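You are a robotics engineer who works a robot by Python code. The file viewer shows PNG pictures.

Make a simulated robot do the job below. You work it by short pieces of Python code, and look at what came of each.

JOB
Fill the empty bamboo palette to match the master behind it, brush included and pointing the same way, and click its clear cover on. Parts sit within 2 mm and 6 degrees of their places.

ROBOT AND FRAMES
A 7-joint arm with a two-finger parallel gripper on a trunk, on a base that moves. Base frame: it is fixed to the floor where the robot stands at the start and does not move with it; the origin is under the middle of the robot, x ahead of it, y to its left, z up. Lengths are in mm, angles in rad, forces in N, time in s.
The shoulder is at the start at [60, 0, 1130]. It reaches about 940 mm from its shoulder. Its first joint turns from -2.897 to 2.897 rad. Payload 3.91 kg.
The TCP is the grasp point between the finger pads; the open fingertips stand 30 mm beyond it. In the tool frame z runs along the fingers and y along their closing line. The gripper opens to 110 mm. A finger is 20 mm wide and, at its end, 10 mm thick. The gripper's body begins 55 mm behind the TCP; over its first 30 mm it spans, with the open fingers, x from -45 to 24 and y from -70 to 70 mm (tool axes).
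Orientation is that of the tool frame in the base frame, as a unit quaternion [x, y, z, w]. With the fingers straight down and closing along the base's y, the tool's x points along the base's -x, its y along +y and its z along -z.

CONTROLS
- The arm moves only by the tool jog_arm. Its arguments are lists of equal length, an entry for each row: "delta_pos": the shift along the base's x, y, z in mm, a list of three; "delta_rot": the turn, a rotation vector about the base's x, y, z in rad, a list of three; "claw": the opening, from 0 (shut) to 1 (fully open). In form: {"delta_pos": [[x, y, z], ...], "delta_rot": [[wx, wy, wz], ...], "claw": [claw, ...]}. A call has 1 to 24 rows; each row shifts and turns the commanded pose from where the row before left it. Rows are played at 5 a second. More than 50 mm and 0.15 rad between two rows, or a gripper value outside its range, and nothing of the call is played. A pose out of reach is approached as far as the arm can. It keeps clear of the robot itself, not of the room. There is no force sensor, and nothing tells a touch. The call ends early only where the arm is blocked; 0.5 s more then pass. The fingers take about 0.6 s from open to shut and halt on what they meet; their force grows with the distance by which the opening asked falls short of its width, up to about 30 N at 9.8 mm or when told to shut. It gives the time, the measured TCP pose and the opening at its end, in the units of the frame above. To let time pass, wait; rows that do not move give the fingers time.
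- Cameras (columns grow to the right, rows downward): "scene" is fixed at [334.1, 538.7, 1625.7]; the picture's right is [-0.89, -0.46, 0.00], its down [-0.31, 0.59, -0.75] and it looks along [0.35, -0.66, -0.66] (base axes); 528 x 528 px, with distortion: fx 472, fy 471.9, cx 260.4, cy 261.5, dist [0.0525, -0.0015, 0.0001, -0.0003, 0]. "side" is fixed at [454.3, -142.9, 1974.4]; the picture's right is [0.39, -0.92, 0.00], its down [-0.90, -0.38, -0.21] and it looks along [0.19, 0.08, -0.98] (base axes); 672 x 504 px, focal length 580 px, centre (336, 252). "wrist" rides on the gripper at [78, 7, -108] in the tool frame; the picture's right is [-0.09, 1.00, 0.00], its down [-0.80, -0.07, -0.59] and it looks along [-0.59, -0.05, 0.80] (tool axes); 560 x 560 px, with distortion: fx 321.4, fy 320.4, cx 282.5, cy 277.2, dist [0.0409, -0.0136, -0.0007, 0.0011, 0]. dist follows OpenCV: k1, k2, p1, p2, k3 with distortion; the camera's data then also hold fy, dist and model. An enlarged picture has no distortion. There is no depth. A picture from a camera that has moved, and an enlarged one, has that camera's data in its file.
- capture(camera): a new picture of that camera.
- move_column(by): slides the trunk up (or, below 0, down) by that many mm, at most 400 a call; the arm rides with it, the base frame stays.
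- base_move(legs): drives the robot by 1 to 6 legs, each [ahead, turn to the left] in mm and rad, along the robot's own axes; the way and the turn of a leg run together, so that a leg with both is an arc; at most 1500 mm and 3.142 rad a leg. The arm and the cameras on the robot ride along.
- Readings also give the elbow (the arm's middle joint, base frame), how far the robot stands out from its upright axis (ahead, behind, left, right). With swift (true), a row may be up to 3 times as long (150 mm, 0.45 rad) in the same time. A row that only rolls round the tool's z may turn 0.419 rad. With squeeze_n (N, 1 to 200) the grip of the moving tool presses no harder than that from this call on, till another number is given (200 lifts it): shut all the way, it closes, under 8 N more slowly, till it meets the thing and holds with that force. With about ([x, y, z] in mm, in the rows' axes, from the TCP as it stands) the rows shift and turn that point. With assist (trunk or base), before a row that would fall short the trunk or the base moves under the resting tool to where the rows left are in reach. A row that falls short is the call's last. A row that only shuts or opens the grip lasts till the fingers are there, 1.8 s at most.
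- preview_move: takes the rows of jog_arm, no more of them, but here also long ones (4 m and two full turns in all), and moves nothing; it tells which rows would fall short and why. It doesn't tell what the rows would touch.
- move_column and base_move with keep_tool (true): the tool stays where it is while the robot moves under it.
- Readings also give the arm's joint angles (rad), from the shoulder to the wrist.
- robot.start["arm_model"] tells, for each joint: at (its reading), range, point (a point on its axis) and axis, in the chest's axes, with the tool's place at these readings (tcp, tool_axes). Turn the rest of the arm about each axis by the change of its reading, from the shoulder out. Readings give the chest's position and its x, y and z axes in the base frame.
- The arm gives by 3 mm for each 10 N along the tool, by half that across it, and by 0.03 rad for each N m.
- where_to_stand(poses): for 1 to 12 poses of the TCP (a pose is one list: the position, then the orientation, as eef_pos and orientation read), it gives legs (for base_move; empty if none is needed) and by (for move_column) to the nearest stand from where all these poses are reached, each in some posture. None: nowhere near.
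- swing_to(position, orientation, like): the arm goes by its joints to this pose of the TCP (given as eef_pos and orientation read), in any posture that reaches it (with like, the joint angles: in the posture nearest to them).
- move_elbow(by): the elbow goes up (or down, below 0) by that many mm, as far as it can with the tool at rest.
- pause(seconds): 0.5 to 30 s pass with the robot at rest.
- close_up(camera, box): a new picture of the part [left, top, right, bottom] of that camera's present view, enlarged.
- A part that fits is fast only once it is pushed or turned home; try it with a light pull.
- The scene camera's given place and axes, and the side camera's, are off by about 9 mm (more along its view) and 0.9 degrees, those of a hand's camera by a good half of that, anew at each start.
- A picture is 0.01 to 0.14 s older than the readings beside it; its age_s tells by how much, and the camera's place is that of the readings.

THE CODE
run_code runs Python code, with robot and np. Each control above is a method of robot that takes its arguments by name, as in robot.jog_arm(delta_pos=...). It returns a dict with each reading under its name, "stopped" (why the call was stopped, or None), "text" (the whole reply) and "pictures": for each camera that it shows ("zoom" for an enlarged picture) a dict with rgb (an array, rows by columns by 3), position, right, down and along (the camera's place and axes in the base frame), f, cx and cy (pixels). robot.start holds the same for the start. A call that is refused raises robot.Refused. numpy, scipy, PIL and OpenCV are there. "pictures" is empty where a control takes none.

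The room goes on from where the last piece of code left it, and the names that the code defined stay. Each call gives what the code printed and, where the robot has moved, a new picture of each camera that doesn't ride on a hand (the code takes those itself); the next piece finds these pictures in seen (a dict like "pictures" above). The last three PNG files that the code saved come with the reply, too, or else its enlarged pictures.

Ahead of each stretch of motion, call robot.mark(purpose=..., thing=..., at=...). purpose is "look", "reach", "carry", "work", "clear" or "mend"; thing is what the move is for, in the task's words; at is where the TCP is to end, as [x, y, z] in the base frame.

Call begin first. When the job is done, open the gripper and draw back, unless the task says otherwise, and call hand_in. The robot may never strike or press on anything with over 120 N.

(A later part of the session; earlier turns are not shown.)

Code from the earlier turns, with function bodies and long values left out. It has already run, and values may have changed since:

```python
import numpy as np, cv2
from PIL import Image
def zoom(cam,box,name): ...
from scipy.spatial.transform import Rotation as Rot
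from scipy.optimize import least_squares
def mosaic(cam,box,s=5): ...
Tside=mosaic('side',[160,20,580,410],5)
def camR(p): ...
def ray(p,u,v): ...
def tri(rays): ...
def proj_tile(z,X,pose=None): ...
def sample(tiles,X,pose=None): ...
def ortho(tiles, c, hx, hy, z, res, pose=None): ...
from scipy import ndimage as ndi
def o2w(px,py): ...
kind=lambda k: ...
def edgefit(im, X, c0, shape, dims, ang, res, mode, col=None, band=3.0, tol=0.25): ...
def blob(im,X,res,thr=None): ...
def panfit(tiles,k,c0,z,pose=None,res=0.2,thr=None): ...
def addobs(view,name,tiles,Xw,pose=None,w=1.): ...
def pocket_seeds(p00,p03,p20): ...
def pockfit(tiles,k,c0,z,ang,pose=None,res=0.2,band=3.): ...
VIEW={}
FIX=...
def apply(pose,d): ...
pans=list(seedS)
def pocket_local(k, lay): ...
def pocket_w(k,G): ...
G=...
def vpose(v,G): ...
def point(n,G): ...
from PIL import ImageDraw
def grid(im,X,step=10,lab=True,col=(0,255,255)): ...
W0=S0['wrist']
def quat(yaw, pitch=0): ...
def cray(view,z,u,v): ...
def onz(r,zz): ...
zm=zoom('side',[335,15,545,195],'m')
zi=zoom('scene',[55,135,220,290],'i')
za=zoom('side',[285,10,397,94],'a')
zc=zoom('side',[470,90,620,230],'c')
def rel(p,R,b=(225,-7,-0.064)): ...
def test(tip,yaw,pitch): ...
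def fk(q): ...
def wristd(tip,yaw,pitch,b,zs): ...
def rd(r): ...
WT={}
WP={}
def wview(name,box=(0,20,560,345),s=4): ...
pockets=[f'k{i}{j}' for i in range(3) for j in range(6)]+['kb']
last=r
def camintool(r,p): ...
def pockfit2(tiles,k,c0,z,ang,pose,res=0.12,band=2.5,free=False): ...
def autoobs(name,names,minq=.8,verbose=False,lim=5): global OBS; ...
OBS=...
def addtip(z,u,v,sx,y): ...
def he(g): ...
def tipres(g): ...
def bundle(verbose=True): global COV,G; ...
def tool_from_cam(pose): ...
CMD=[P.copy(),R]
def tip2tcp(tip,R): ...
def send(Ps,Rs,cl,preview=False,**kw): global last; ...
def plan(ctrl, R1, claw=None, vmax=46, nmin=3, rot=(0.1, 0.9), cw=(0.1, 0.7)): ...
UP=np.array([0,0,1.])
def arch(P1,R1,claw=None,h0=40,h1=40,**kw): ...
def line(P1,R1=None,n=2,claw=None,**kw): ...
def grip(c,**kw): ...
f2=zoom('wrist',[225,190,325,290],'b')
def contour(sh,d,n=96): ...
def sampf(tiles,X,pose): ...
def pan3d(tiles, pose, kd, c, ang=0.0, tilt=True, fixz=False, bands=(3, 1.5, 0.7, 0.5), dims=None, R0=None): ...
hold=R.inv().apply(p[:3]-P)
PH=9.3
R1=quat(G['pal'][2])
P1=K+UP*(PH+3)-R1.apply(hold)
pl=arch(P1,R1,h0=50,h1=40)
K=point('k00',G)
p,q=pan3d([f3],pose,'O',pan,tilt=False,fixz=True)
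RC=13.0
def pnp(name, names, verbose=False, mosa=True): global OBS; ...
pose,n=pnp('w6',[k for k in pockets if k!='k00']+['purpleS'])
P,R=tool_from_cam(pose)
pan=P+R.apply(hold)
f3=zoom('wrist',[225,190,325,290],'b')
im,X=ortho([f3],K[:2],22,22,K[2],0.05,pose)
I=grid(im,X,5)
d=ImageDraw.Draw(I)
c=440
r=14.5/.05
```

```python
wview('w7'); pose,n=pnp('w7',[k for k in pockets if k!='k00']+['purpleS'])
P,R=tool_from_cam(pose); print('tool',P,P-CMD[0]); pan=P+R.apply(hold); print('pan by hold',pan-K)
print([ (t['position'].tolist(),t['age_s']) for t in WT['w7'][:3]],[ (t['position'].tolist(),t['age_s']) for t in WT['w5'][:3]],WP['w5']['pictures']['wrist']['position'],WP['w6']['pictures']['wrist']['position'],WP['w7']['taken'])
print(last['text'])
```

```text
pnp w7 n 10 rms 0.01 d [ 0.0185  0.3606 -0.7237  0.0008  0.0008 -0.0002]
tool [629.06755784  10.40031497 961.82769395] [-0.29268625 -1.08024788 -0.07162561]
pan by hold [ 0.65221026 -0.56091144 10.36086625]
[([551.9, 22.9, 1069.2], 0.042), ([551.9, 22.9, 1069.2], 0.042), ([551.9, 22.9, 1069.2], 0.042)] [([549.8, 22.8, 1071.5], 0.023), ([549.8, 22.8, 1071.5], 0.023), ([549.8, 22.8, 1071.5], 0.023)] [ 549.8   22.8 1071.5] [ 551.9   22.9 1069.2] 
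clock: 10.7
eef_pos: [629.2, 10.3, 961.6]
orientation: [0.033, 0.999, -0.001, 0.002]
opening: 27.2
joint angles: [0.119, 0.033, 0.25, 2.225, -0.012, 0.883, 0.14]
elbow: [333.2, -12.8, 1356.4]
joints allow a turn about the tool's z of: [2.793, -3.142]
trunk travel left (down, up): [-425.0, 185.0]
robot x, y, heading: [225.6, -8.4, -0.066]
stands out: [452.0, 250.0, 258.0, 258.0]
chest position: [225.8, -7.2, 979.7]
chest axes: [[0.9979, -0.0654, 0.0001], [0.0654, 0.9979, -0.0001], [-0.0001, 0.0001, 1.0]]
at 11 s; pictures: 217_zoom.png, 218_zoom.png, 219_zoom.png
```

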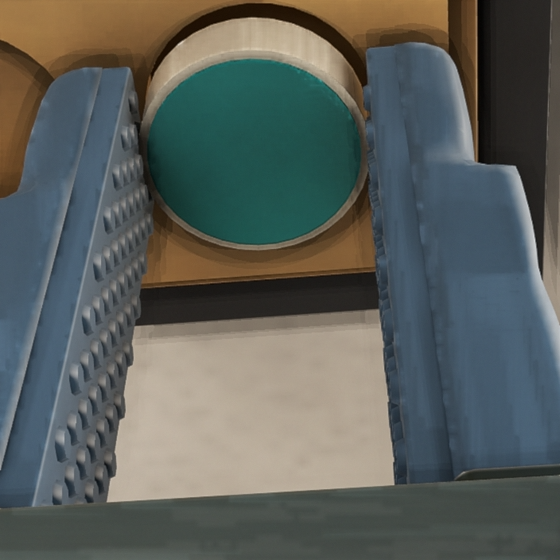

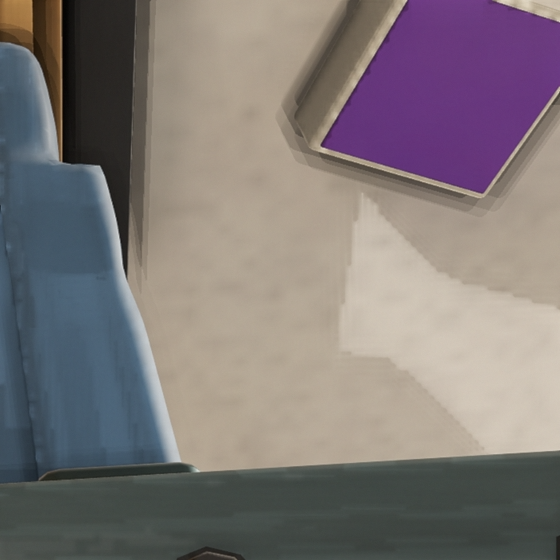

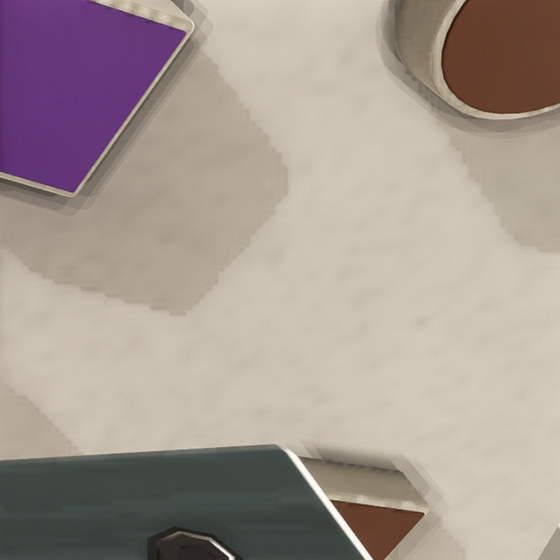

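```python
send(*line(CMD[0]+[-0.62,0.55,-0.3],n=1))
wview('w8'); pose,n=pnp('w8',[k for k in pockets if k!='k00']+['purpleS'])
P,R=tool_from_cam(pose); print('tool',P,P-CMD[0]); pan=P+R.apply(hold); print('pan by hold',pan-K)
f3=zoom('wrist',[225,190,325,290],'b')
```

```text
t 11.2 pos [627.7  11.4 961.5] err [-1.  -0.6 -0.1] rot [-0.002 -0.004 -0.003] open 27.2 
  pnp w8 n 10 rms 0.007 d [-0.4639  0.0974  0.2299  0.      0.0002  0.0002]
tool [628.79447792  11.45619382 961.43826433] [ 0.05423382 -0.57436904 -0.16105523]
pan by hold [0.387996   0.48701783 9.97193902]
at 11 s; pictures: scene, side, b.png
```

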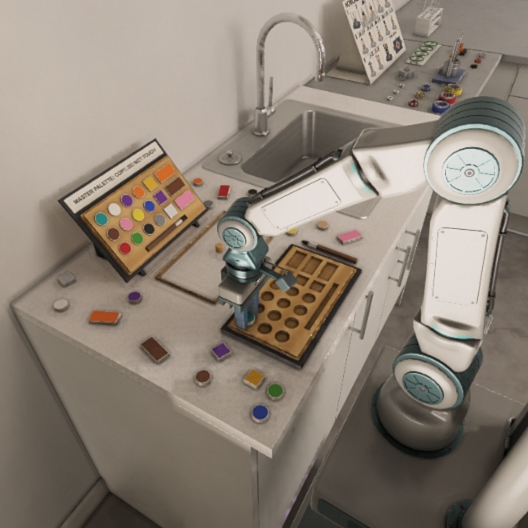

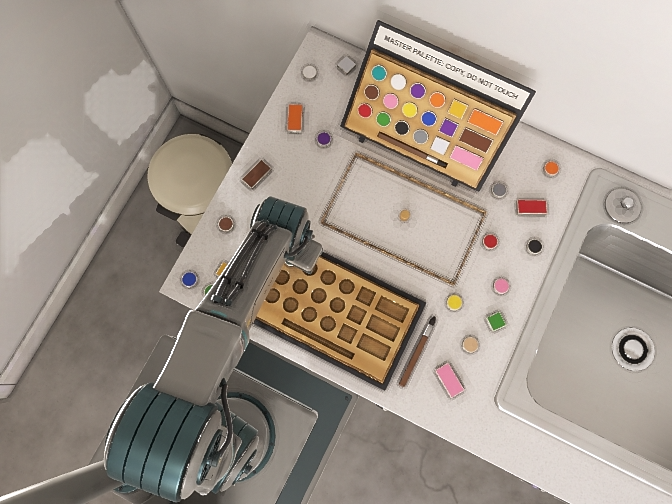

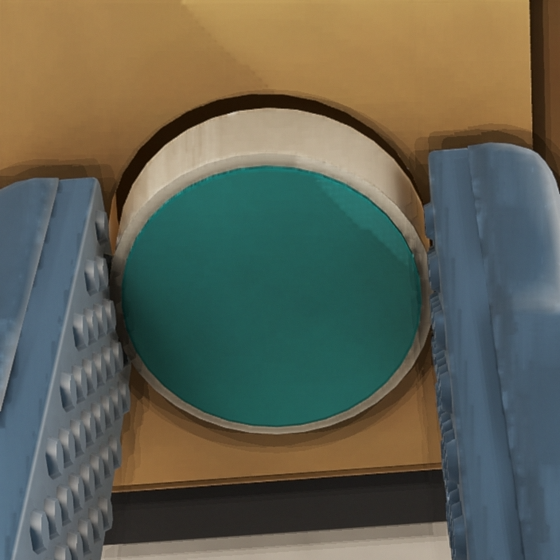

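```python
t=CMD[0]+[-0.14,-0.36,0]
send([t-UP*0.5,t-UP*2,t-UP*3.9],[CMD[1]]*3,[0]*3)
wview('w9'); pose,n=pnp('w9',[k for k in pockets if k!='k00']+['purpleS'])
P,R=tool_from_cam(pose); print('tool',P,P-CMD[0]); pan=P+R.apply(hold); print('pan by hold',pan-K)
f3=zoom('wrist',[225,190,325,290],'b')
p,q=pan3d([f3],pose,'O',pan,tilt=True); print('pan by fit',(p[:3]-K).round(2),p[4:].round(3),q)
```

```text
t 12.0 pos [627.6  11.1 958.1] err [-1.  -0.6  0.4] rot [-0.    -0.004 -0.005] open 27.2 
  pnp w9 n 9 rms 0.014 d [ 0.5872  0.188  -0.2139  0.0004  0.0002  0.0012]
tool [628.60503435  11.05682284 958.94170946] [ 0.00479026 -0.61374001  1.2423899 ]
pan by hold [0.2304654  0.09581896 7.4769122 ]
pan by fit [ 0.71 -0.03  6.63] [-0.002 -0.017 -0.   ] 0.75
at 12 s; pictures: scene, side, b.png
```

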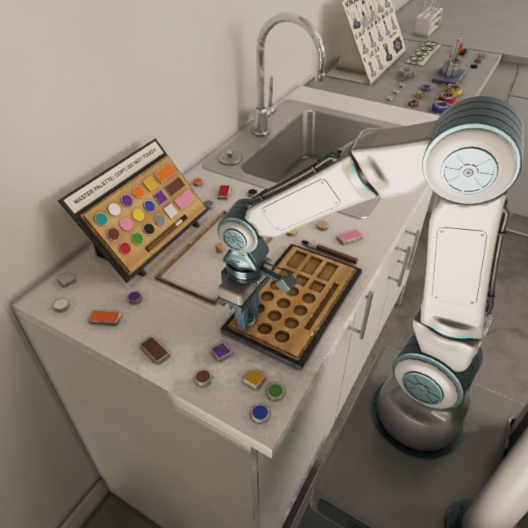

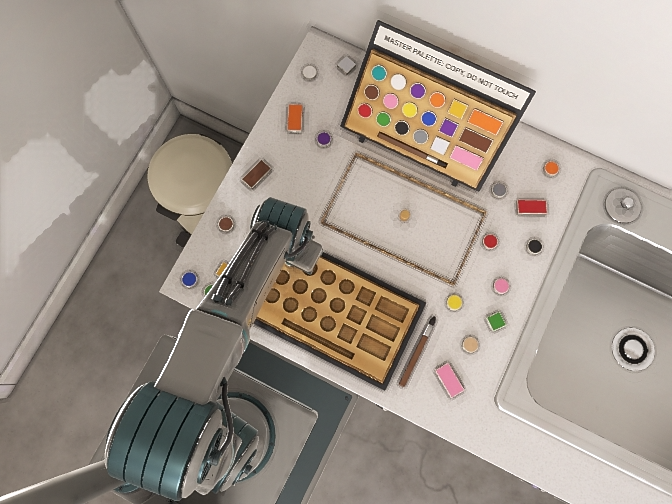

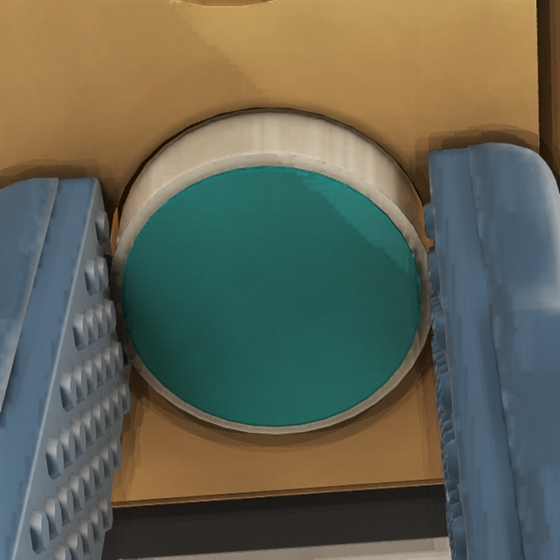

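```python
robot.mark(purpose='clear',thing='teal round pan',at=(CMD[0]).round(1).tolist())
grip(35/110)
wview('w10'); pose,n=pnp('w10',[k for k in pockets if k!='k00']+['purpleS'])
P,R=tool_from_cam(pose); print('tool',P,P-CMD[0])
f3=zoom('wrist',[222,185,322,285],'b')
for tl in (False,True):
    p,q=pan3d([f3],pose,'O',K+UP*2.3,tilt=tl); print('pan by fit',(p[:3]-K).round(2),p[4:].round(3),q)
```

```text
t 12.6 pos [626.8  11.8 957.6] err [-1.8  0.1 -0.1] rot [-0.    -0.004 -0.005] open 34.9 
  pnp w10 n 8 rms 0.086 d [-1.0667 -0.5616 -0.0722 -0.0011 -0.0014 -0.0002]
tool [627.95501361  11.40176302 959.08276535] [-0.64523049 -0.26879984  1.38344579]
pan by fit [0.86 0.4  1.91] [ 0. -0. -0.] 0.8333333333333334
pan by fit [0.94 0.4  1.64] [-0.004 -0.014 -0.   ] 0.8854166666666666
at 13 s; pictures: scene, side, b.png
```

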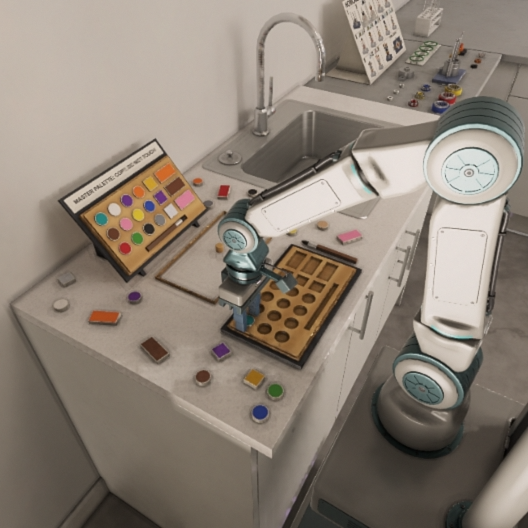

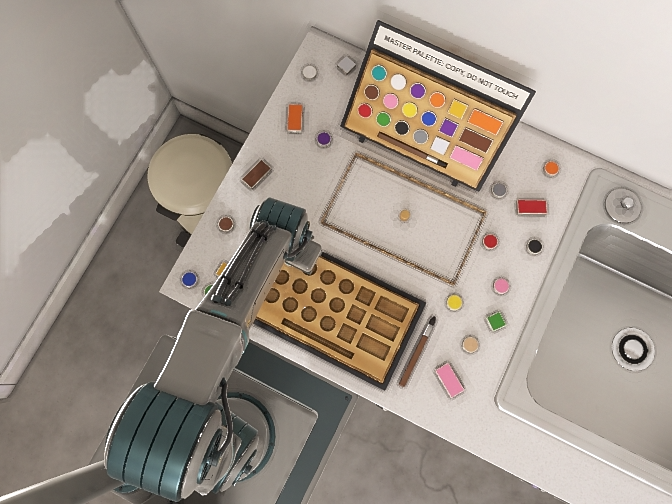

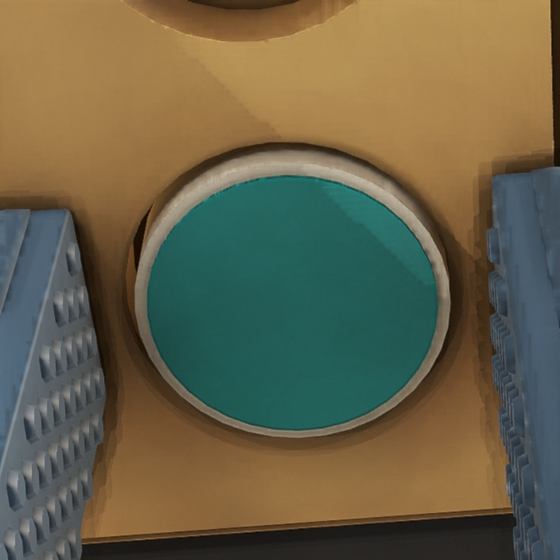

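```python
def wview(name,box=(0,20,560,345),s=4):
    for i in range(4):
        r=robot.capture(camera='wrist'); T=mosaic('wrist',list(box),s)
        if np.abs(np.array(r['pictures']['wrist']['position'])-T[-1]['position']).max()<0.01: break
    WT[name]=T; VIEW[name]=(np.array(T[0]['position'],float),camR(T[0])); WP[name]=r
    return T
for v in ('w4','w6','w7','w8','w9','w10'):
    VIEW.pop(v,None); G.pop('n_'+v,None)
OBS=[o for o in OBS if o[0] in VIEW or o[0] in FIX]
s,sd=bundle()
ZP=G['zp'][0]; ZK=G['pal'][3]; YP=G['pal'][2]
MC={}
for n,a,b in (('TL',(162,15),(10,227)),('TR',(604,213),(321,26)),('BL',(57,313),(228,486)),('BR',(443,493),(488,256)),('teal',(165,162),(146,285)),('red',(126,267),(221,378))):
    MC[n]=tri([cray('side',zm,*a),cray('scene',zi,*b)])[0]; print(n,MC[n].round(1))
WA=onz(cray('side',za,162,96),ZP-9.3); WB=onz(cray('side',zc,670,304),ZP-9.3); print(WA,WB)
T2=mosaic('side',[290,120,580,410],5)
im,X=ortho(T2,(760,-230),260,220,ZP,0.5,vpose('side',G)); grid(im,X,20).save('a.png')
```

```text
cost 60.4 n 349
he [ 4.2129 -0.4803 -0.6783  0.0063  0.0013  0.0018] +- [0.2381 0.2107 0.4107 0.0011 0.0013 0.0014]
pal [629.6807  10.7674  -0.0634 926.2755] +- [0.3514 0.2932 0.0017 0.4427]
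lay [  37.9956   37.9935  152.9991  206.0026  110.0436 -107.5028] +- [0.0122 0.0157 0.0184 0.0191 0.3443 0.2713]
zp [917.968] +- [0.4583]
fw [9.5202] +- [0.1286]
w0 [-0.8402  0.2127 -0.1139  0.0005  0.0014  0.0014]
w1 [ 0.1211 -0.1726  0.3357 -0.0005  0.0003 -0.0005]
w2 [ 0.4587 -0.4472 -0.7759 -0.0003 -0.0007 -0.0018]
w3 [-0.1188  0.2096 -0.0137  0.0003  0.0002 -0.0001]
w5 [ 0.3734  0.1039  0.5628  0.0002 -0.0007  0.0002]
TL [1046.    21.9 1085.4]
TR [1025.6 -272.  1087.6]
BL [907.1  30.2 927.9]
BR [ 888.5 -261.7  928.6]
teal [ 979.7  -11.1 1040.4]
red [931.1  -8.2 982.8]
[1096.49645025  173.36015043  908.66802708] [1052.16928574 -539.3830447   908.66802708]
at 13 s; pictures: a.png
```

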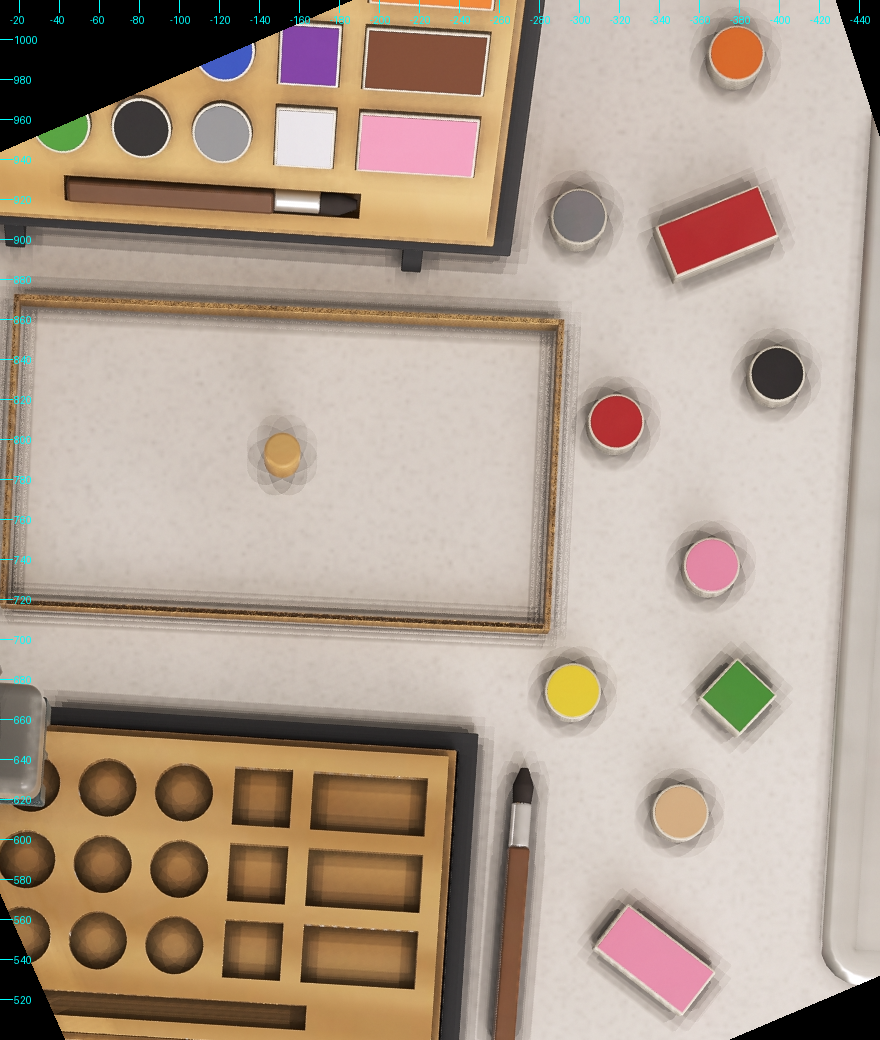

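```python
mu=(MC['BR']-MC['BL']+MC['TR']-MC['TL']); mu/=np.linalg.norm(mu); mv=(MC['TL']-MC['BL']+MC['TR']-MC['BR']); mv-=mu*(mv@mu); mv/=np.linalg.norm(mv); mw=np.cross(mu,mv)
MM=np.array([mu,mv,mw]); print(MM@(MC['teal']-MC['BL']),MM@(MC['TR']-MC['BL']),mw)
def boxpts(lo,hi,st=6):
    ax=[np.linspace(l,h,max(2,int((h-l)/st)+2)) for l,h in zip(lo,hi)]
    g=np.stack(np.meshgrid(*ax,indexing='ij'),-1).reshape(-1,3)
    return g[((g==lo)|(g==hi)).any(1)]
def cyl(r,z0,z1): return np.array([[r*np.cos(t),r*np.sin(t),z] for t in np.linspace(0,6.28,40) for z in np.linspace(z0,z1,10)])
BODY={'body':boxpts([-24,-70,-112],[24,70,-55]),'box':boxpts([-46,-28,-115],[-24,28,-55]),'cam':boxpts([62,-18,-148],[114,33,-95]),'flange':cyl(48,-160,-110),'wrist':np.r_[cyl(75,-265,-150)]}
def gpts(o):
    d=dict(BODY); d['fing']=np.r_[tuple(boxpts([-11,min(s*o/2,s*(o/2+t)),z0],[11,max(s*o/2,s*(o/2+t)),z1],4) for s in(1,-1) for t,z0,z1 in((10,8,30),(16,-55,8)))]
    return d
def dbox(L,lo,hi):
    d=np.maximum(np.array(lo)-L,L-np.array(hi)); return np.linalg.norm(np.maximum(d,0),axis=1)+np.minimum(d.max(1),0)
wn=np.array([-(WA-WB)[1],(WA-WB)[0],0]); wn/=np.linalg.norm(wn); wn*=-np.sign(wn[0])
def clear(P,R,o):
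    out={}
    for k,p in gpts(o).items():
        X=P+R.apply(p); L=(X-MC['BL'])@MM.T
        out[k]=(min(dbox(L,[-1,0,-14],[294,212,1]).min(),dbox(L,[8,8,0],[285,168,14]).min(),dbox(L,[35,0,-160],[258,170,0]).min()),((X-WA)@wn).min())
    return out
def minclear(P,R,o):
    c=clear(P,R,o); a=min(c,key=lambda k:c[k][0]); b=min(c,key=lambda k:c[k][1]); return a,round(c[a][0],1),b,round(c[b][1],1)
def grasp_pose(c,yaw,pitch,depth=4.5,back=0.):
    # c: centre of the pan's face. With a lean, the low fingertip corner goes 'back' mm past the centre, 'depth' under the face
    R=quat(yaw,pitch); f=np.array([np.cos(yaw),np.sin(yaw),0])
    if abs(pitch)<1e-6: return tip2tcp(np.array(c)-UP*depth-f*back,R),R
    corner=np.array(c)-UP*depth-f*back
    return corner-R.apply([9.7,0,30]),R
sh=np.array([225.9+60*.998,-7.2-60*.065,979.7])
def rep(k,yaw,pt,back,o=40,depth=5):
    P,R=grasp_pose(np.r_[G[k],ZP],np.radians(yaw),np.radians(pt),depth,back)
    print(k,yaw,pt,minclear(P,R,o),'reach',int(np.linalg.norm(P-R.apply([0,0,205])-sh)))
for y in (-21,-35,-45,-55):
    for pt in (25,35,45): rep('whiteS',y,pt,2,46)
for y in (-20,-35,-45):
    for pt in (0,10,15): rep('grey',y,pt,6 if pt else 0)
for pt in (0,5,10): rep('white',10,pt,8 if pt else 0)
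for pt in (20,23,25): rep('orange',-27,pt,4)
rep('purple',-4,0,0);rep('orangeR',-69,0,0,68);rep('black',-20,0,0);rep('red',-70,0,0)
```

```text
[ 37.00803459 134.00453838  17.32085175] [294.45116343 210.14681173   0.        ] [-0.75102161  0.05333717  0.65811981]
whiteS -21 25 ('body', np.float64(-7.4), 'fing', np.float64(23.9)) reach 694
whiteS -21 35 ('body', np.float64(-7.2), 'fing', np.float64(25.6)) reach 660
whiteS -21 45 ('body', np.float64(-4.5), 'fing', np.float64(27.8)) reach 629
whiteS -35 25 ('body', np.float64(-3.7), 'fing', np.float64(18.3)) reach 708
whiteS -35 35 ('body', np.float64(2.0), 'fing', np.float64(19.8)) reach 680
whiteS -35 45 ('body', np.float64(9.9), 'fing', np.float64(21.8)) reach 655
whiteS -45 25 ('body', np.float64(2.1), 'body', np.float64(9.0)) reach 720
whiteS -45 35 ('body', np.float64(12.5), 'fing', np.float64(16.7)) reach 698
whiteS -45 45 ('body', np.float64(22.6), 'fing', np.float64(18.5)) reach 678
whiteS -55 25 ('body', np.float64(11.8), 'body', np.float64(-0.4)) reach 734
whiteS -55 35 ('body', np.float64(24.1), 'body', np.float64(9.5)) reach 718
whiteS -55 45 ('body', np.float64(36.3), 'fing', np.float64(16.1)) reach 704
grey -20 0 ('body', np.float64(-7.1), 'wrist', np.float64(79.9)) reach 709
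grey -20 10 ('body', np.float64(-6.8), 'wrist', np.float64(107.6)) reach 673
grey -20 15 ('fing', np.float64(-4.2), 'box', np.float64(122.2)) reach 652
grey -35 0 ('body', np.float64(-7.4), 'wrist', np.float64(79.9)) reach 709
grey -35 10 ('body', np.float64(-7.0), 'wrist', np.float64(104.3)) reach 673
grey -35 15 ('body', np.float64(-6.1), 'body', np.float64(114.5)) reach 653
grey -45 0 ('body', np.float64(-7.3), 'wrist', np.float64(79.9)) reach 709
grey -45 10 ('body', np.float64(-7.4), 'body', np.float64(99.2)) reach 675
grey -45 15 ('body', np.float64(-7.4), 'body', np.float64(105.1)) reach 656
white 10 0 ('body', np.float64(34.7), 'wrist', np.float64(23.4)) reach 743
white 10 5 ('body', np.float64(33.1), 'wrist', np.float64(37.3)) reach 725
white 10 10 ('body', np.float64(31.4), 'wrist', np.float64(53.4)) reach 705
orange -27 20 ('body', np.float64(19.8), 'box', np.float64(39.8)) reach 738
orange -27 23 ('body', np.float64(17.9), 'fing', np.float64(42.9)) reach 726
orange -27 25 ('body', np.float64(16.6), 'fing', np.float64(43.2)) reach 718
purple -4 0 ('fing', np.float64(17.2), 'wrist', np.float64(138.6)) reach 616
orangeR -69 0 ('box', np.float64(63.9), 'wrist', np.float64(124.5)) reach 644
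black -20 0 ('body', np.float64(91.1), 'wrist', np.float64(152.4)) reach 691
red -70 0 ('body', np.float64(50.2), 'wrist', np.float64(181.4)) reach 629
at 13 s; pictures: none, as the robot has not moved
```

```python
def clear(P,R,o):
    out={}
    for k,p in gpts(o).items():
        X=P+R.apply(p); L=(X-MC['BL'])@MM.T
        out[k]=(float(min(dbox(L,[-1,0,-14],[295,212,1]).min(),dbox(L,[8,8,0],[287,168,17.5]).min(),dbox(L,[35,0,-160],[259,170,0]).min())),float(((X-WA)@wn).min()))
    return out
for y in (30,45,60,75):
    for pt in (0,5,10,15): rep('grey',y,pt,7 if pt else 0,38)
for y in (-42,-45,-48):
    for pt in (35,40,45): rep('whiteS',y,pt,1,46)
for y in (-20,-27): rep('orange',y,25,4); rep('orange',y,27,4)
p,q=pan3d(Tside,vpose('side',G),'S',point('whiteS',G),np.radians(69),tilt=False,fixz=True,bands=(2,1,.8)); print(p,np.degrees(p[3]),q)
```

```text
grey 30 0 ('box', -6.8, 'wrist', 79.9) reach 709
grey 30 5 ('box', -3.4, 'wrist', 90.9) reach 699
grey 30 10 ('fing', -0.6, 'wrist', 104.6) reach 688
grey 30 15 ('fing', 0.7, 'body', 113.2) reach 677
grey 45 0 ('box', -3.6, 'wrist', 79.9) reach 709
grey 45 5 ('box', 0.1, 'wrist', 88.7) reach 703
grey 45 10 ('fing', 3.5, 'body', 94.8) reach 697
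grey 45 15 ('fing', 5.5, 'body', 100.0) reach 690
grey 60 0 ('box', -1.7, 'wrist', 80.0) reach 709
grey 60 5 ('box', 2.9, 'body', 83.7) reach 708
grey 60 10 ('fing', 9.9, 'body', 87.1) reach 706
grey 60 15 ('fing', 10.1, 'body', 90.6) reach 705
grey 75 0 ('box', -3.4, 'wrist', 79.9) reach 709
grey 75 5 ('box', 0.3, 'body', 82.5) reach 712
grey 75 10 ('box', 8.1, 'body', 84.0) reach 716
grey 75 15 ('box', 16.9, 'body', 85.5) reach 720
whiteS -42 35 ('body', 8.6, 'fing', 16.8) reach 693
whiteS -42 40 ('body', 13.3, 'fing', 17.6) reach 682
whiteS -42 45 ('body', 18.0, 'fing', 18.6) reach 672
whiteS -45 35 ('body', 11.8, 'fing', 16.0) reach 699
whiteS -45 40 ('body', 16.9, 'fing', 16.8) reach 688
whiteS -45 45 ('body', 21.9, 'fing', 17.7) reach 679
whiteS -48 35 ('body', 15.2, 'fing', 15.3) reach 704
whiteS -48 40 ('body', 20.5, 'fing', 16.1) reach 695
whiteS -48 45 ('body', 25.9, 'fing', 16.9) reach 686
orange -20 25 ('body', 21.8, 'fing', 46.0) reach 719
orange -20 27 ('body', 21.0, 'fing', 46.3) reach 711
orange -27 25 ('body', 15.6, 'fing', 43.2) reach 718
orange -27 27 ('body', 14.3, 'fing', 43.5) reach 710
[1039.98673093   72.53918209  917.96802836    1.22743309   -0.00001862   -0.00000077   -0.22296839] 70.32673589692787 0.5208333333333334
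at 13 s; pictures: none, as the robot has not moved
```

```python
DELTA=0.3
def pan3d(tiles,pose,kd,c,ang=0.,tilt=True,fixz=False,bands=(3,1.5,.7,.5),dims=None,R0=None,dbg=False):
    d=dims or {'O':[RC],'S':[RC,RC],'R':[RC+14,RC]}[kd]; B,N=contour('O' if kd=='O' else 'R',d)
    R0=R0 or Rot.identity()
    p=np.r_[c,ang,0,0,0]; C,Rc=pose; z0=c[2]
    M=lambda p:(Rot.from_rotvec([p[4],p[5],0])*R0*Rot.from_euler('z',p[3])).as_matrix()
    for bd in bands:
        m=M(p); dz=-DELTA*(((C-p[:3])@m-B)*N).sum(1).__gt__(0); Bz=B+dz[:,None]*UP
        ts=np.arange(-bd-.3,bd+.3,0.025); Pw=p[:3]+((Bz+N*p[6])[:,None]+ts[None,:,None]*N[:,None])@m.T
        V,ok=sampf(tiles,Pw,pose)
        col=V[:,:10].mean(1,keepdims=True)
        cm=np.median(col[ok,0],0) if ok.any() else np.ones(3); cn=col[:,0]/(col[:,0].sum(1,keepdims=True)+15)
        ok&=np.abs(cn-cm/(cm.sum()+15)).sum(1)<0.14
        g=np.linalg.norm(V-col,axis=2)/(np.linalg.norm(col,axis=2)+30)
        dg=np.gradient(ndi.gaussian_filter1d(g,2.5,axis=1,mode='nearest'),axis=1)
        mx=dg[:,12:-4].max(1,keepdims=True); pk=(dg>np.roll(dg,1,1))&(dg>=np.roll(dg,-1,1))&(dg>(0.4 if bd>1 else .8)*mx); pk[:,:10]=False; pk[:,-3:]=False
        i=pk.argmax(1); ok&=pk.any(1)&(mx[:,0]>0.0015)
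        if ok.sum()<15: return p,0.
        E=Pw[np.arange(len(B)),i][ok]; D=E-C; Bo,No,dzo=B[ok],N[ok],dz[ok]
        def fn(p):
            m=M(p); t=((p[:3]-C)@m[:,2]+dzo)/(D@m[:,2]); L=(C+D*t[:,None]-p[:3])@m
            e=np.linalg.norm(L[:,:2],axis=1)-d[0]-p[6] if kd=='O' else ((L-Bo)*No).sum(1)-p[6]
            return e
        def full(p):
            w=(.5 if tilt and bd<2 else 300.); e=fn(p); fs=0.05 if bd<1 else .15 if bd<2 else .5
            return np.r_[np.sign(e)*fs*np.sqrt(np.log1p((e/fs)**2)),p[4]*w,p[5]*w,(p[3]-ang)*(10 if kd=='O' else .01),(p[2]-z0)*(10 if fixz else 0.003 if bd<2 else .3),p[6]*((0.001 if bd<2 else 10) if fixz else 30)]
        s=least_squares(full,p); p=s.x
    if dbg:
        im,X=ortho(tiles,p[:2],d[0]+8,d[0]+8,p[2],(d[0]+8)/400,pose); I=Image.fromarray(im); dr=ImageDraw.Draw(I); e=fn(p)
        for Ei,ei in zip(E,e):
            Ei=C+(Ei-C)*(p[2]-C[2])/(Ei[2]-C[2]); r_=(X[0,0,0]-Ei[0])/((d[0]+8)/400); c_=(X[0,0,1]-Ei[1])/((d[0]+8)/400); dr.ellipse([c_-2,r_-2,c_+2,r_+2],fill=(0,255,0) if abs(ei)<.1 else (255,0,0))
        I.save(dbg)
    return p,float((np.abs(fn(p))<.1).sum()/len(B))
for DELTA in (0.2,0.3,0.5):
    print(DELTA)
    for v,k,an in (('w3','teal',0),('w3','brownR',160),('w5','purpleS',63)):
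        p,q=pan3d(WT[v],vpose(v,G),kind(k),point(k,G),np.radians(an),tilt=True,fixz=True); print(v,k,(p[:3]-point(k,G)).round(2),p[3:].round(3),round(q,2))
DELTA=.3
Ct,Rt=he(G)
for px in ((35,343),(491,318)):
    xy=cv2.undistortPoints(np.array([[[(px[0]-282.5)/321.4,(px[1]-277.2)/320.4]]]),np.eye(3),W0['dist'])[0,0]; d=Rt.T@np.r_[xy,1]; print('body corner',Ct+d*(-55-Ct[2])/d[2])
p,q=pan3d(WT['w3'],vpose('w3',G),'R',point('brownR',G),np.radians(160),tilt=True,fixz=True,dbg='a.png')
p,q=pan3d(WT['w5'],vpose('w5',G),'S',point('purpleS',G),np.radians(63),tilt=True,fixz=True,dbg='b.png')
```

```text
0.2
w3 teal [0.03 0.01 0.  ] [ 0.    -0.006 -0.009 -0.109] 1.0
w3 brownR [ 0.03  0.04 -0.  ] [ 2.809  0.002  0.    -0.223] 1.0
w5 purpleS [0.09 0.06 0.  ] [ 1.114  0.004 -0.    -0.19 ] 1.0
0.3
w3 teal [0.06 0.01 0.  ] [ 0.    -0.006 -0.006 -0.113] 1.0
w3 brownR [0.04 0.06 0.  ] [ 2.808  0.001 -0.    -0.239] 1.0
w5 purpleS [0.11 0.09 0.  ] [ 1.113  0.002 -0.    -0.206] 1.0
0.5
w3 teal [ 0.1 -0.   0. ] [ 0.    -0.005  0.    -0.117] 1.0
w3 brownR [0.07 0.11 0.  ] [ 2.807 -0.002 -0.001 -0.271] 1.0
w5 purpleS [0.16 0.13 0.  ] [ 1.112 -0.001 -0.    -0.242] 1.0
body corner [ 23.5900492  -53.46211344 -55.        ]
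body corner [ 22.77509808  53.70007308 -55.        ]
at 13 s; pictures: a.png, b.png
```

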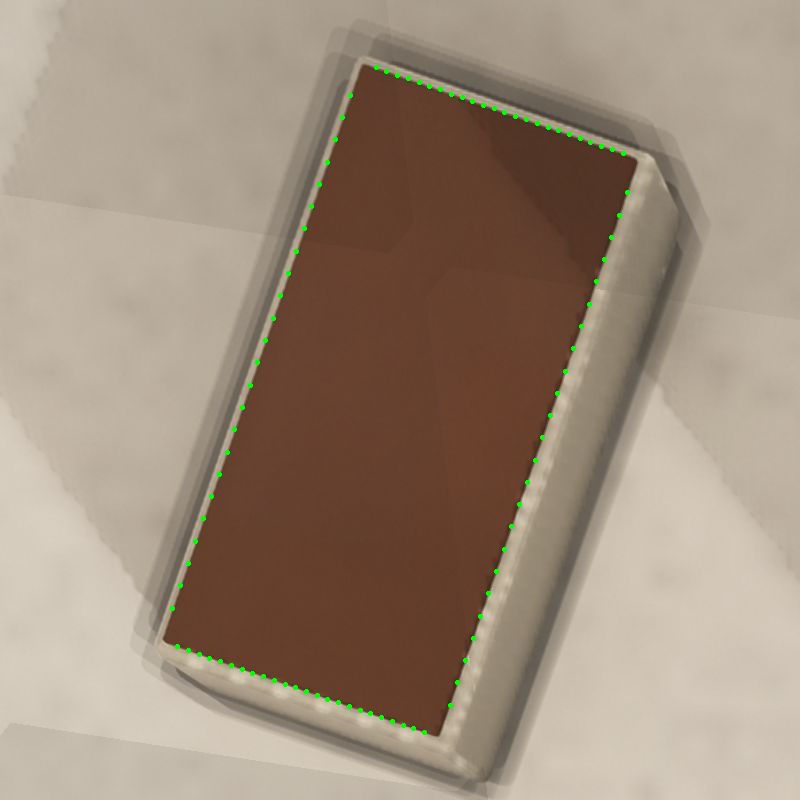

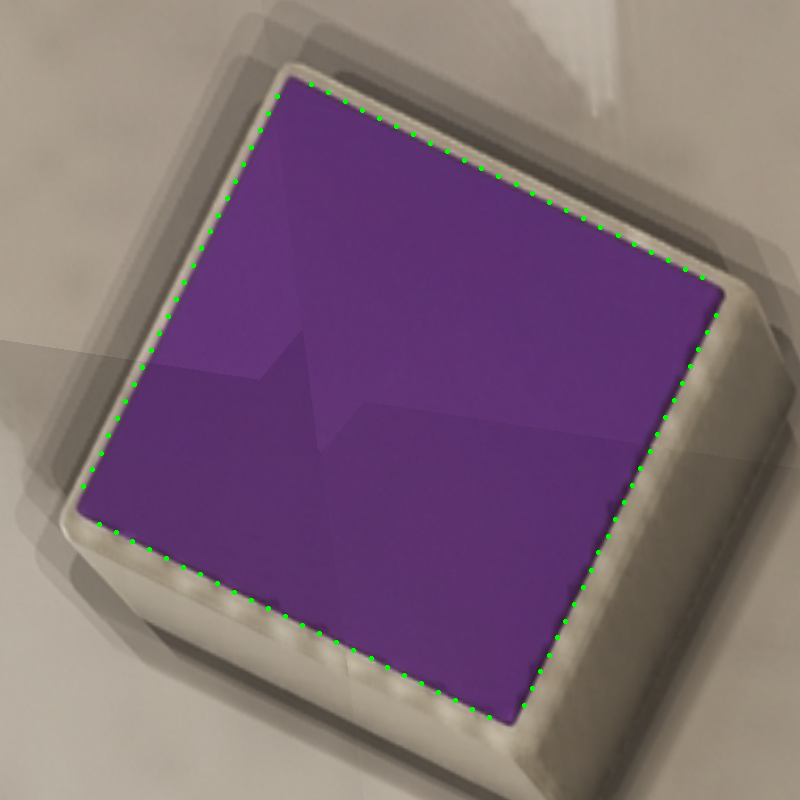

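```python
BODY['body']=boxpts([-24,-58,-112],[24,58,-55])
DIM={'O':[12.89],'S':[12.79,12.79],'R':[26.79,12.79]}; WID={'O':28,'S':28,'R':56}
DEST={'teal':'k00','white':'k01','purple':'k02','orange':'k03','goldS':'k04','orangeR':'k05','brown':'k10','pink':'k11','yellow':'k12','blue':'k13','purpleS':'k14','brownR':'k15','red':'k20','green':'k21','black':'k22','grey':'k23','whiteS':'k24','pinkR':'k25'}
ANG={k:0. for k in pans}; ANG.update({k:np.radians(a) for k,a in dict(goldS=82.8,purpleS=63.8,brownR=160.9,orangeR=21.2,whiteS=69.8,redR=111.9,greenS=46.8,pinkR=52.3).items()})
LM={k:np.r_[G[k],ZP] for k in pans if k!='teal'}   # pans of known place
FILLED={'k00'}; SEAT={}
WORD=lambda k:{'O':k+' round pan','S':k[:-1]+' square pan','R':k[:-1]+' oblong pan'}[kind(k)]
nv=[20]; LOG=[]
def visible(X,pose,m=10):
    u,v,d=proj_tile(W0,np.array(X),pose); return d>0 and m<u<560-m and 25<v<322
def look(skip=(),verbose=False,box=(0,10,560,345)):
    T=None
    for i in range(4):
        r=robot.capture(camera='wrist'); T=mosaic('wrist',list(box),4)
        zc_=robot.close_up(camera='wrist',box=[200,160,345,305])['pictures']['zoom']
        if np.abs(np.array(r['pictures']['wrist']['position'])-zc_['position']).max()<0.01: break
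    base=apply((np.array(zc_['position'],float),camR(zc_)),G['he']); d=np.zeros(6); used=[]
    for it in range(2):
        pose=apply(base,d); PT=[];xy=[];w=[];used=[]
        for k in pockets:
            if k in FILLED or k in skip: continue
            Xp=point(k,G)
            if not visible(Xp,pose): continue
            c,q,m,dr=pockfit2(T,k,Xp[:2],Xp[2],YP-np.pi/2,pose,band=2.5 if it==0 else 1.3)
            if q>.85 and m>=55 and np.linalg.norm(c-Xp[:2])<3.5:
                qq=pose[1]@(np.r_[c,Xp[2]]-pose[0]); PT.append(Xp); xy.append(qq[:2]/qq[2]); w.append(.3 if k=='kb' else .06); used.append(k)
        for k,Xp in LM.items():
            if k in skip or not visible(Xp,pose) or k.startswith('white'): continue
            p,q=pan3d(T,pose,kind(k),Xp,ANG[k],tilt=False,fixz=True,dims=DIM[kind(k)],bands=(3,1.5,.7) if it==0 else (1.5,.7))
            if q>.6 and abs(p[6])<.25 and np.linalg.norm(p[:3]-Xp)<3.5:
                qq=pose[1]@(p[:3]-pose[0]); PT.append(Xp); xy.append(qq[:2]/qq[2]); w.append(.12 if k in SEAT else .25); used.append(k)
        if not PT: break
        PT=np.array(PT);xy=np.array(xy);w=np.array(w)
        def res(d):
            C,R=apply(base,d); q=(PT-C)@R.T; e=(q[:,:2]/q[:,2:]-xy)*q[:,2:]/w[:,None]
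            return np.r_[(e/np.sqrt(np.sqrt(1+(e*e).sum(1,keepdims=True)/4))).ravel(),d/np.r_[[.5]*3,[.0012]*3]]
        s=least_squares(res,d,x_scale='jac'); d=s.x
    pose=apply(base,d); P,R=tool_from_cam(pose)
    rms=np.sqrt(np.mean(s.fun[:-6]**2)) if used else -1
    print('  look n',len(used),'chi',round(rms,2),'d',d[:3].round(2),'tool-cmd',(P-CMD[0]).round(2),(R*CMD[1].inv()).as_rotvec().round(4),used if verbose else '')
    LOG.append((last['clock'],CMD[0].copy(),P-CMD[0],len(used)))
    return dict(T=T,z=zc_,pose=pose,P=P,R=R,n=len(used),raw=r['pictures']['wrist'])
def wrap(a,per): return (a+per/2)%per-per/2
def pathcheck(pl,o):
    m=[minclear(P,R,o) for P,R in zip(pl[0],pl[1])]; return min(x[1] for x in m),min(x[3] for x in m)
def approach(k,yaw,pitch=0,back=0,depth=4.4,gap=12,h0=45,h1=45,ctrl=None,wid=None,hov=12):
    global JOB
    yaw=np.radians(yaw); pitch=np.radians(pitch); wid=wid or WID[kind(k)]
    P1,R1=grasp_pose(LM[k],yaw,pitch,depth,back)
    JOB=dict(k=k,yaw=yaw,pitch=pitch,back=back,depth=depth,wid=wid)
    H=P1+UP*hov; o=wid+gap
    pl=plan(ctrl+[H],R1,o/110,rot=(.1,.85),cw=(.25,.8)) if ctrl else arch(H,R1,o/110,h0,h1,rot=(.1,.85),cw=(.25,.8))
    pc=pathcheck(pl,o); pv=send(*pl,preview=True); print('approach',k,len(pl[0]),'rows, clear',pc,pv)
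    assert min(pc)>6 and pv.startswith('every'),'not sent'
    robot.mark(purpose='reach',thing=WORD(k),at=P1.round(1).tolist())
    send(*pl)
def grab(force=10,dbg='a.png',found=None):
    k=JOB['k']; kd=kind(k)
    if found is None:
        v=look(skip=[k])
        p,q=pan3d([v['z']]+v['T'],v['pose'],kd,LM[k],ANG[k],tilt=False,fixz=True,dims=DIM[kd],dbg=dbg)
        print('  found',(p[:3]-LM[k]).round(2),'ang',np.degrees(p[3]).round(1),'size',p[6].round(2),'q',round(q,2))
        assert q>.55 and abs(p[6])<.3 and np.linalg.norm(p[:3]-LM[k])<3,'pan not where expected'
    else: v,p=found
    ANG[k]=p[3]; JOB['c0']=p[:3].copy()
    P1,R1=grasp_pose(p[:3],JOB['yaw'],JOB['pitch'],JOB['depth'],JOB['back'])
    e=v['P']-CMD[0]
    send(*line(P1-e*[.7,.7,.7],n=2))
    grip(0,squeeze_n=force)
    assert abs(last['opening']-JOB['wid']+.8)<1.5,'odd opening'
def inhand(v,guess,ang,R0=None,dbg=None,fixz=False,tilt=False):
    kd=kind(JOB['k']); return pan3d([v['z']] if kd!='R' else [v['z']]+v['T'],v['pose'],kd,guess,ang,tilt=tilt,fixz=fixz,dims=DIM[kd],R0=R0,dbg=dbg)
def measure_hold():
    k=JOB['k']; v=look(skip=[k]); c=JOB['c0'].copy(); ey=v['R'].apply([0,1,0]); c+=ey*((v['P']-c)@ey); c[2]=ZP
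    p,q=inhand(v,c,ANG[k],fixz=True,dbg='b.png'); p2,q2=inhand(v,p[:3],p[3]); p3,q3=inhand(v,p[:3],p[3],tilt=True)
    w=0.5 if v['n']<2 else 0.3
    X=p[:3]*(1-w)+p2[:3]*w
    JOB['hold']=v['R'].inv().apply(X-v['P']); JOB['hR']=v['R'].inv()*Rot.from_euler('z',p[3]); JOB['v0']=v
    print('  hold',JOB['hold'].round(2),'z by size',(p2[2]-ZP).round(2),'tilt',p3[4:6].round(3),'q',round(q,2),'ang',np.degrees(p[3]).round(1))
    assert q>.45
    LM.pop(k,None)
# seated teal as a landmark
v=look(); K=point('k00',G)
p,q=pan3d([v['z']],v['pose'],'O',K+UP*2.3,tilt=False,dims=DIM['O']); print('teal',(p[:3]-K).round(2),q)
p,q=pan3d([v['z']],v['pose'],'O',K+UP*2.3,tilt=False,fixz=True,dims=DIM['O']); print('teal',(p[:3]-K).round(2),p[6],q)
LM['teal']=p[:3]; SEAT['teal']=p[:3]-K
approach('purple',-4)
grab(); measure_hold()
```

```text
look n 9 chi 0.62 d [-1.01 -0.63  0.12] tool-cmd [-0.58 -0.33  1.2 ] [-0.0011 -0.0034 -0.0038] 
teal [0.32 0.44 2.76] 1.0
teal [0.59 0.38 2.3 ] 0.042498830463111675 1.0
approach purple 9 rows, clear (14.6, 138.6) every row is in reach
  t 14.9 pos [873.7  50.8 952.1] err [-1.4 -0.5 -3.5] rot [-0.004  0.     0.002] open 40.2 
  look n 1 chi 0.47 d [-0.59 -0.16  0.22] tool-cmd [-1.09 -0.55 -2.1 ] [-0.0003  0.0021  0.003 ] 
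  found [0.2  0.31 0.  ] ang 0.0 size -0.03 q 1.0
  t 15.6 pos [875.6  51.4 942.9] err [-0.5 -0.6 -2.1] rot [-0.004  0.     0.002] open 40.2 
  t 17.0 pos [874.1  50.8 942.7] err [-2.  -1.2 -2.3] rot [-0.004  0.     0.002] open 27.2 
  look n 1 chi 0.98 d [ 0.09 -1.   -0.11] tool-cmd [-1.83 -1.23  0.22] [-0.0023 -0.0005  0.0021] 
  hold [-0.18 -0.14 26.7 ] z by size 1.19 tilt [-0.005 -0.   ] q 0.77 ang 0.0
at 17 s; pictures: scene, side, a.png, b.png
```

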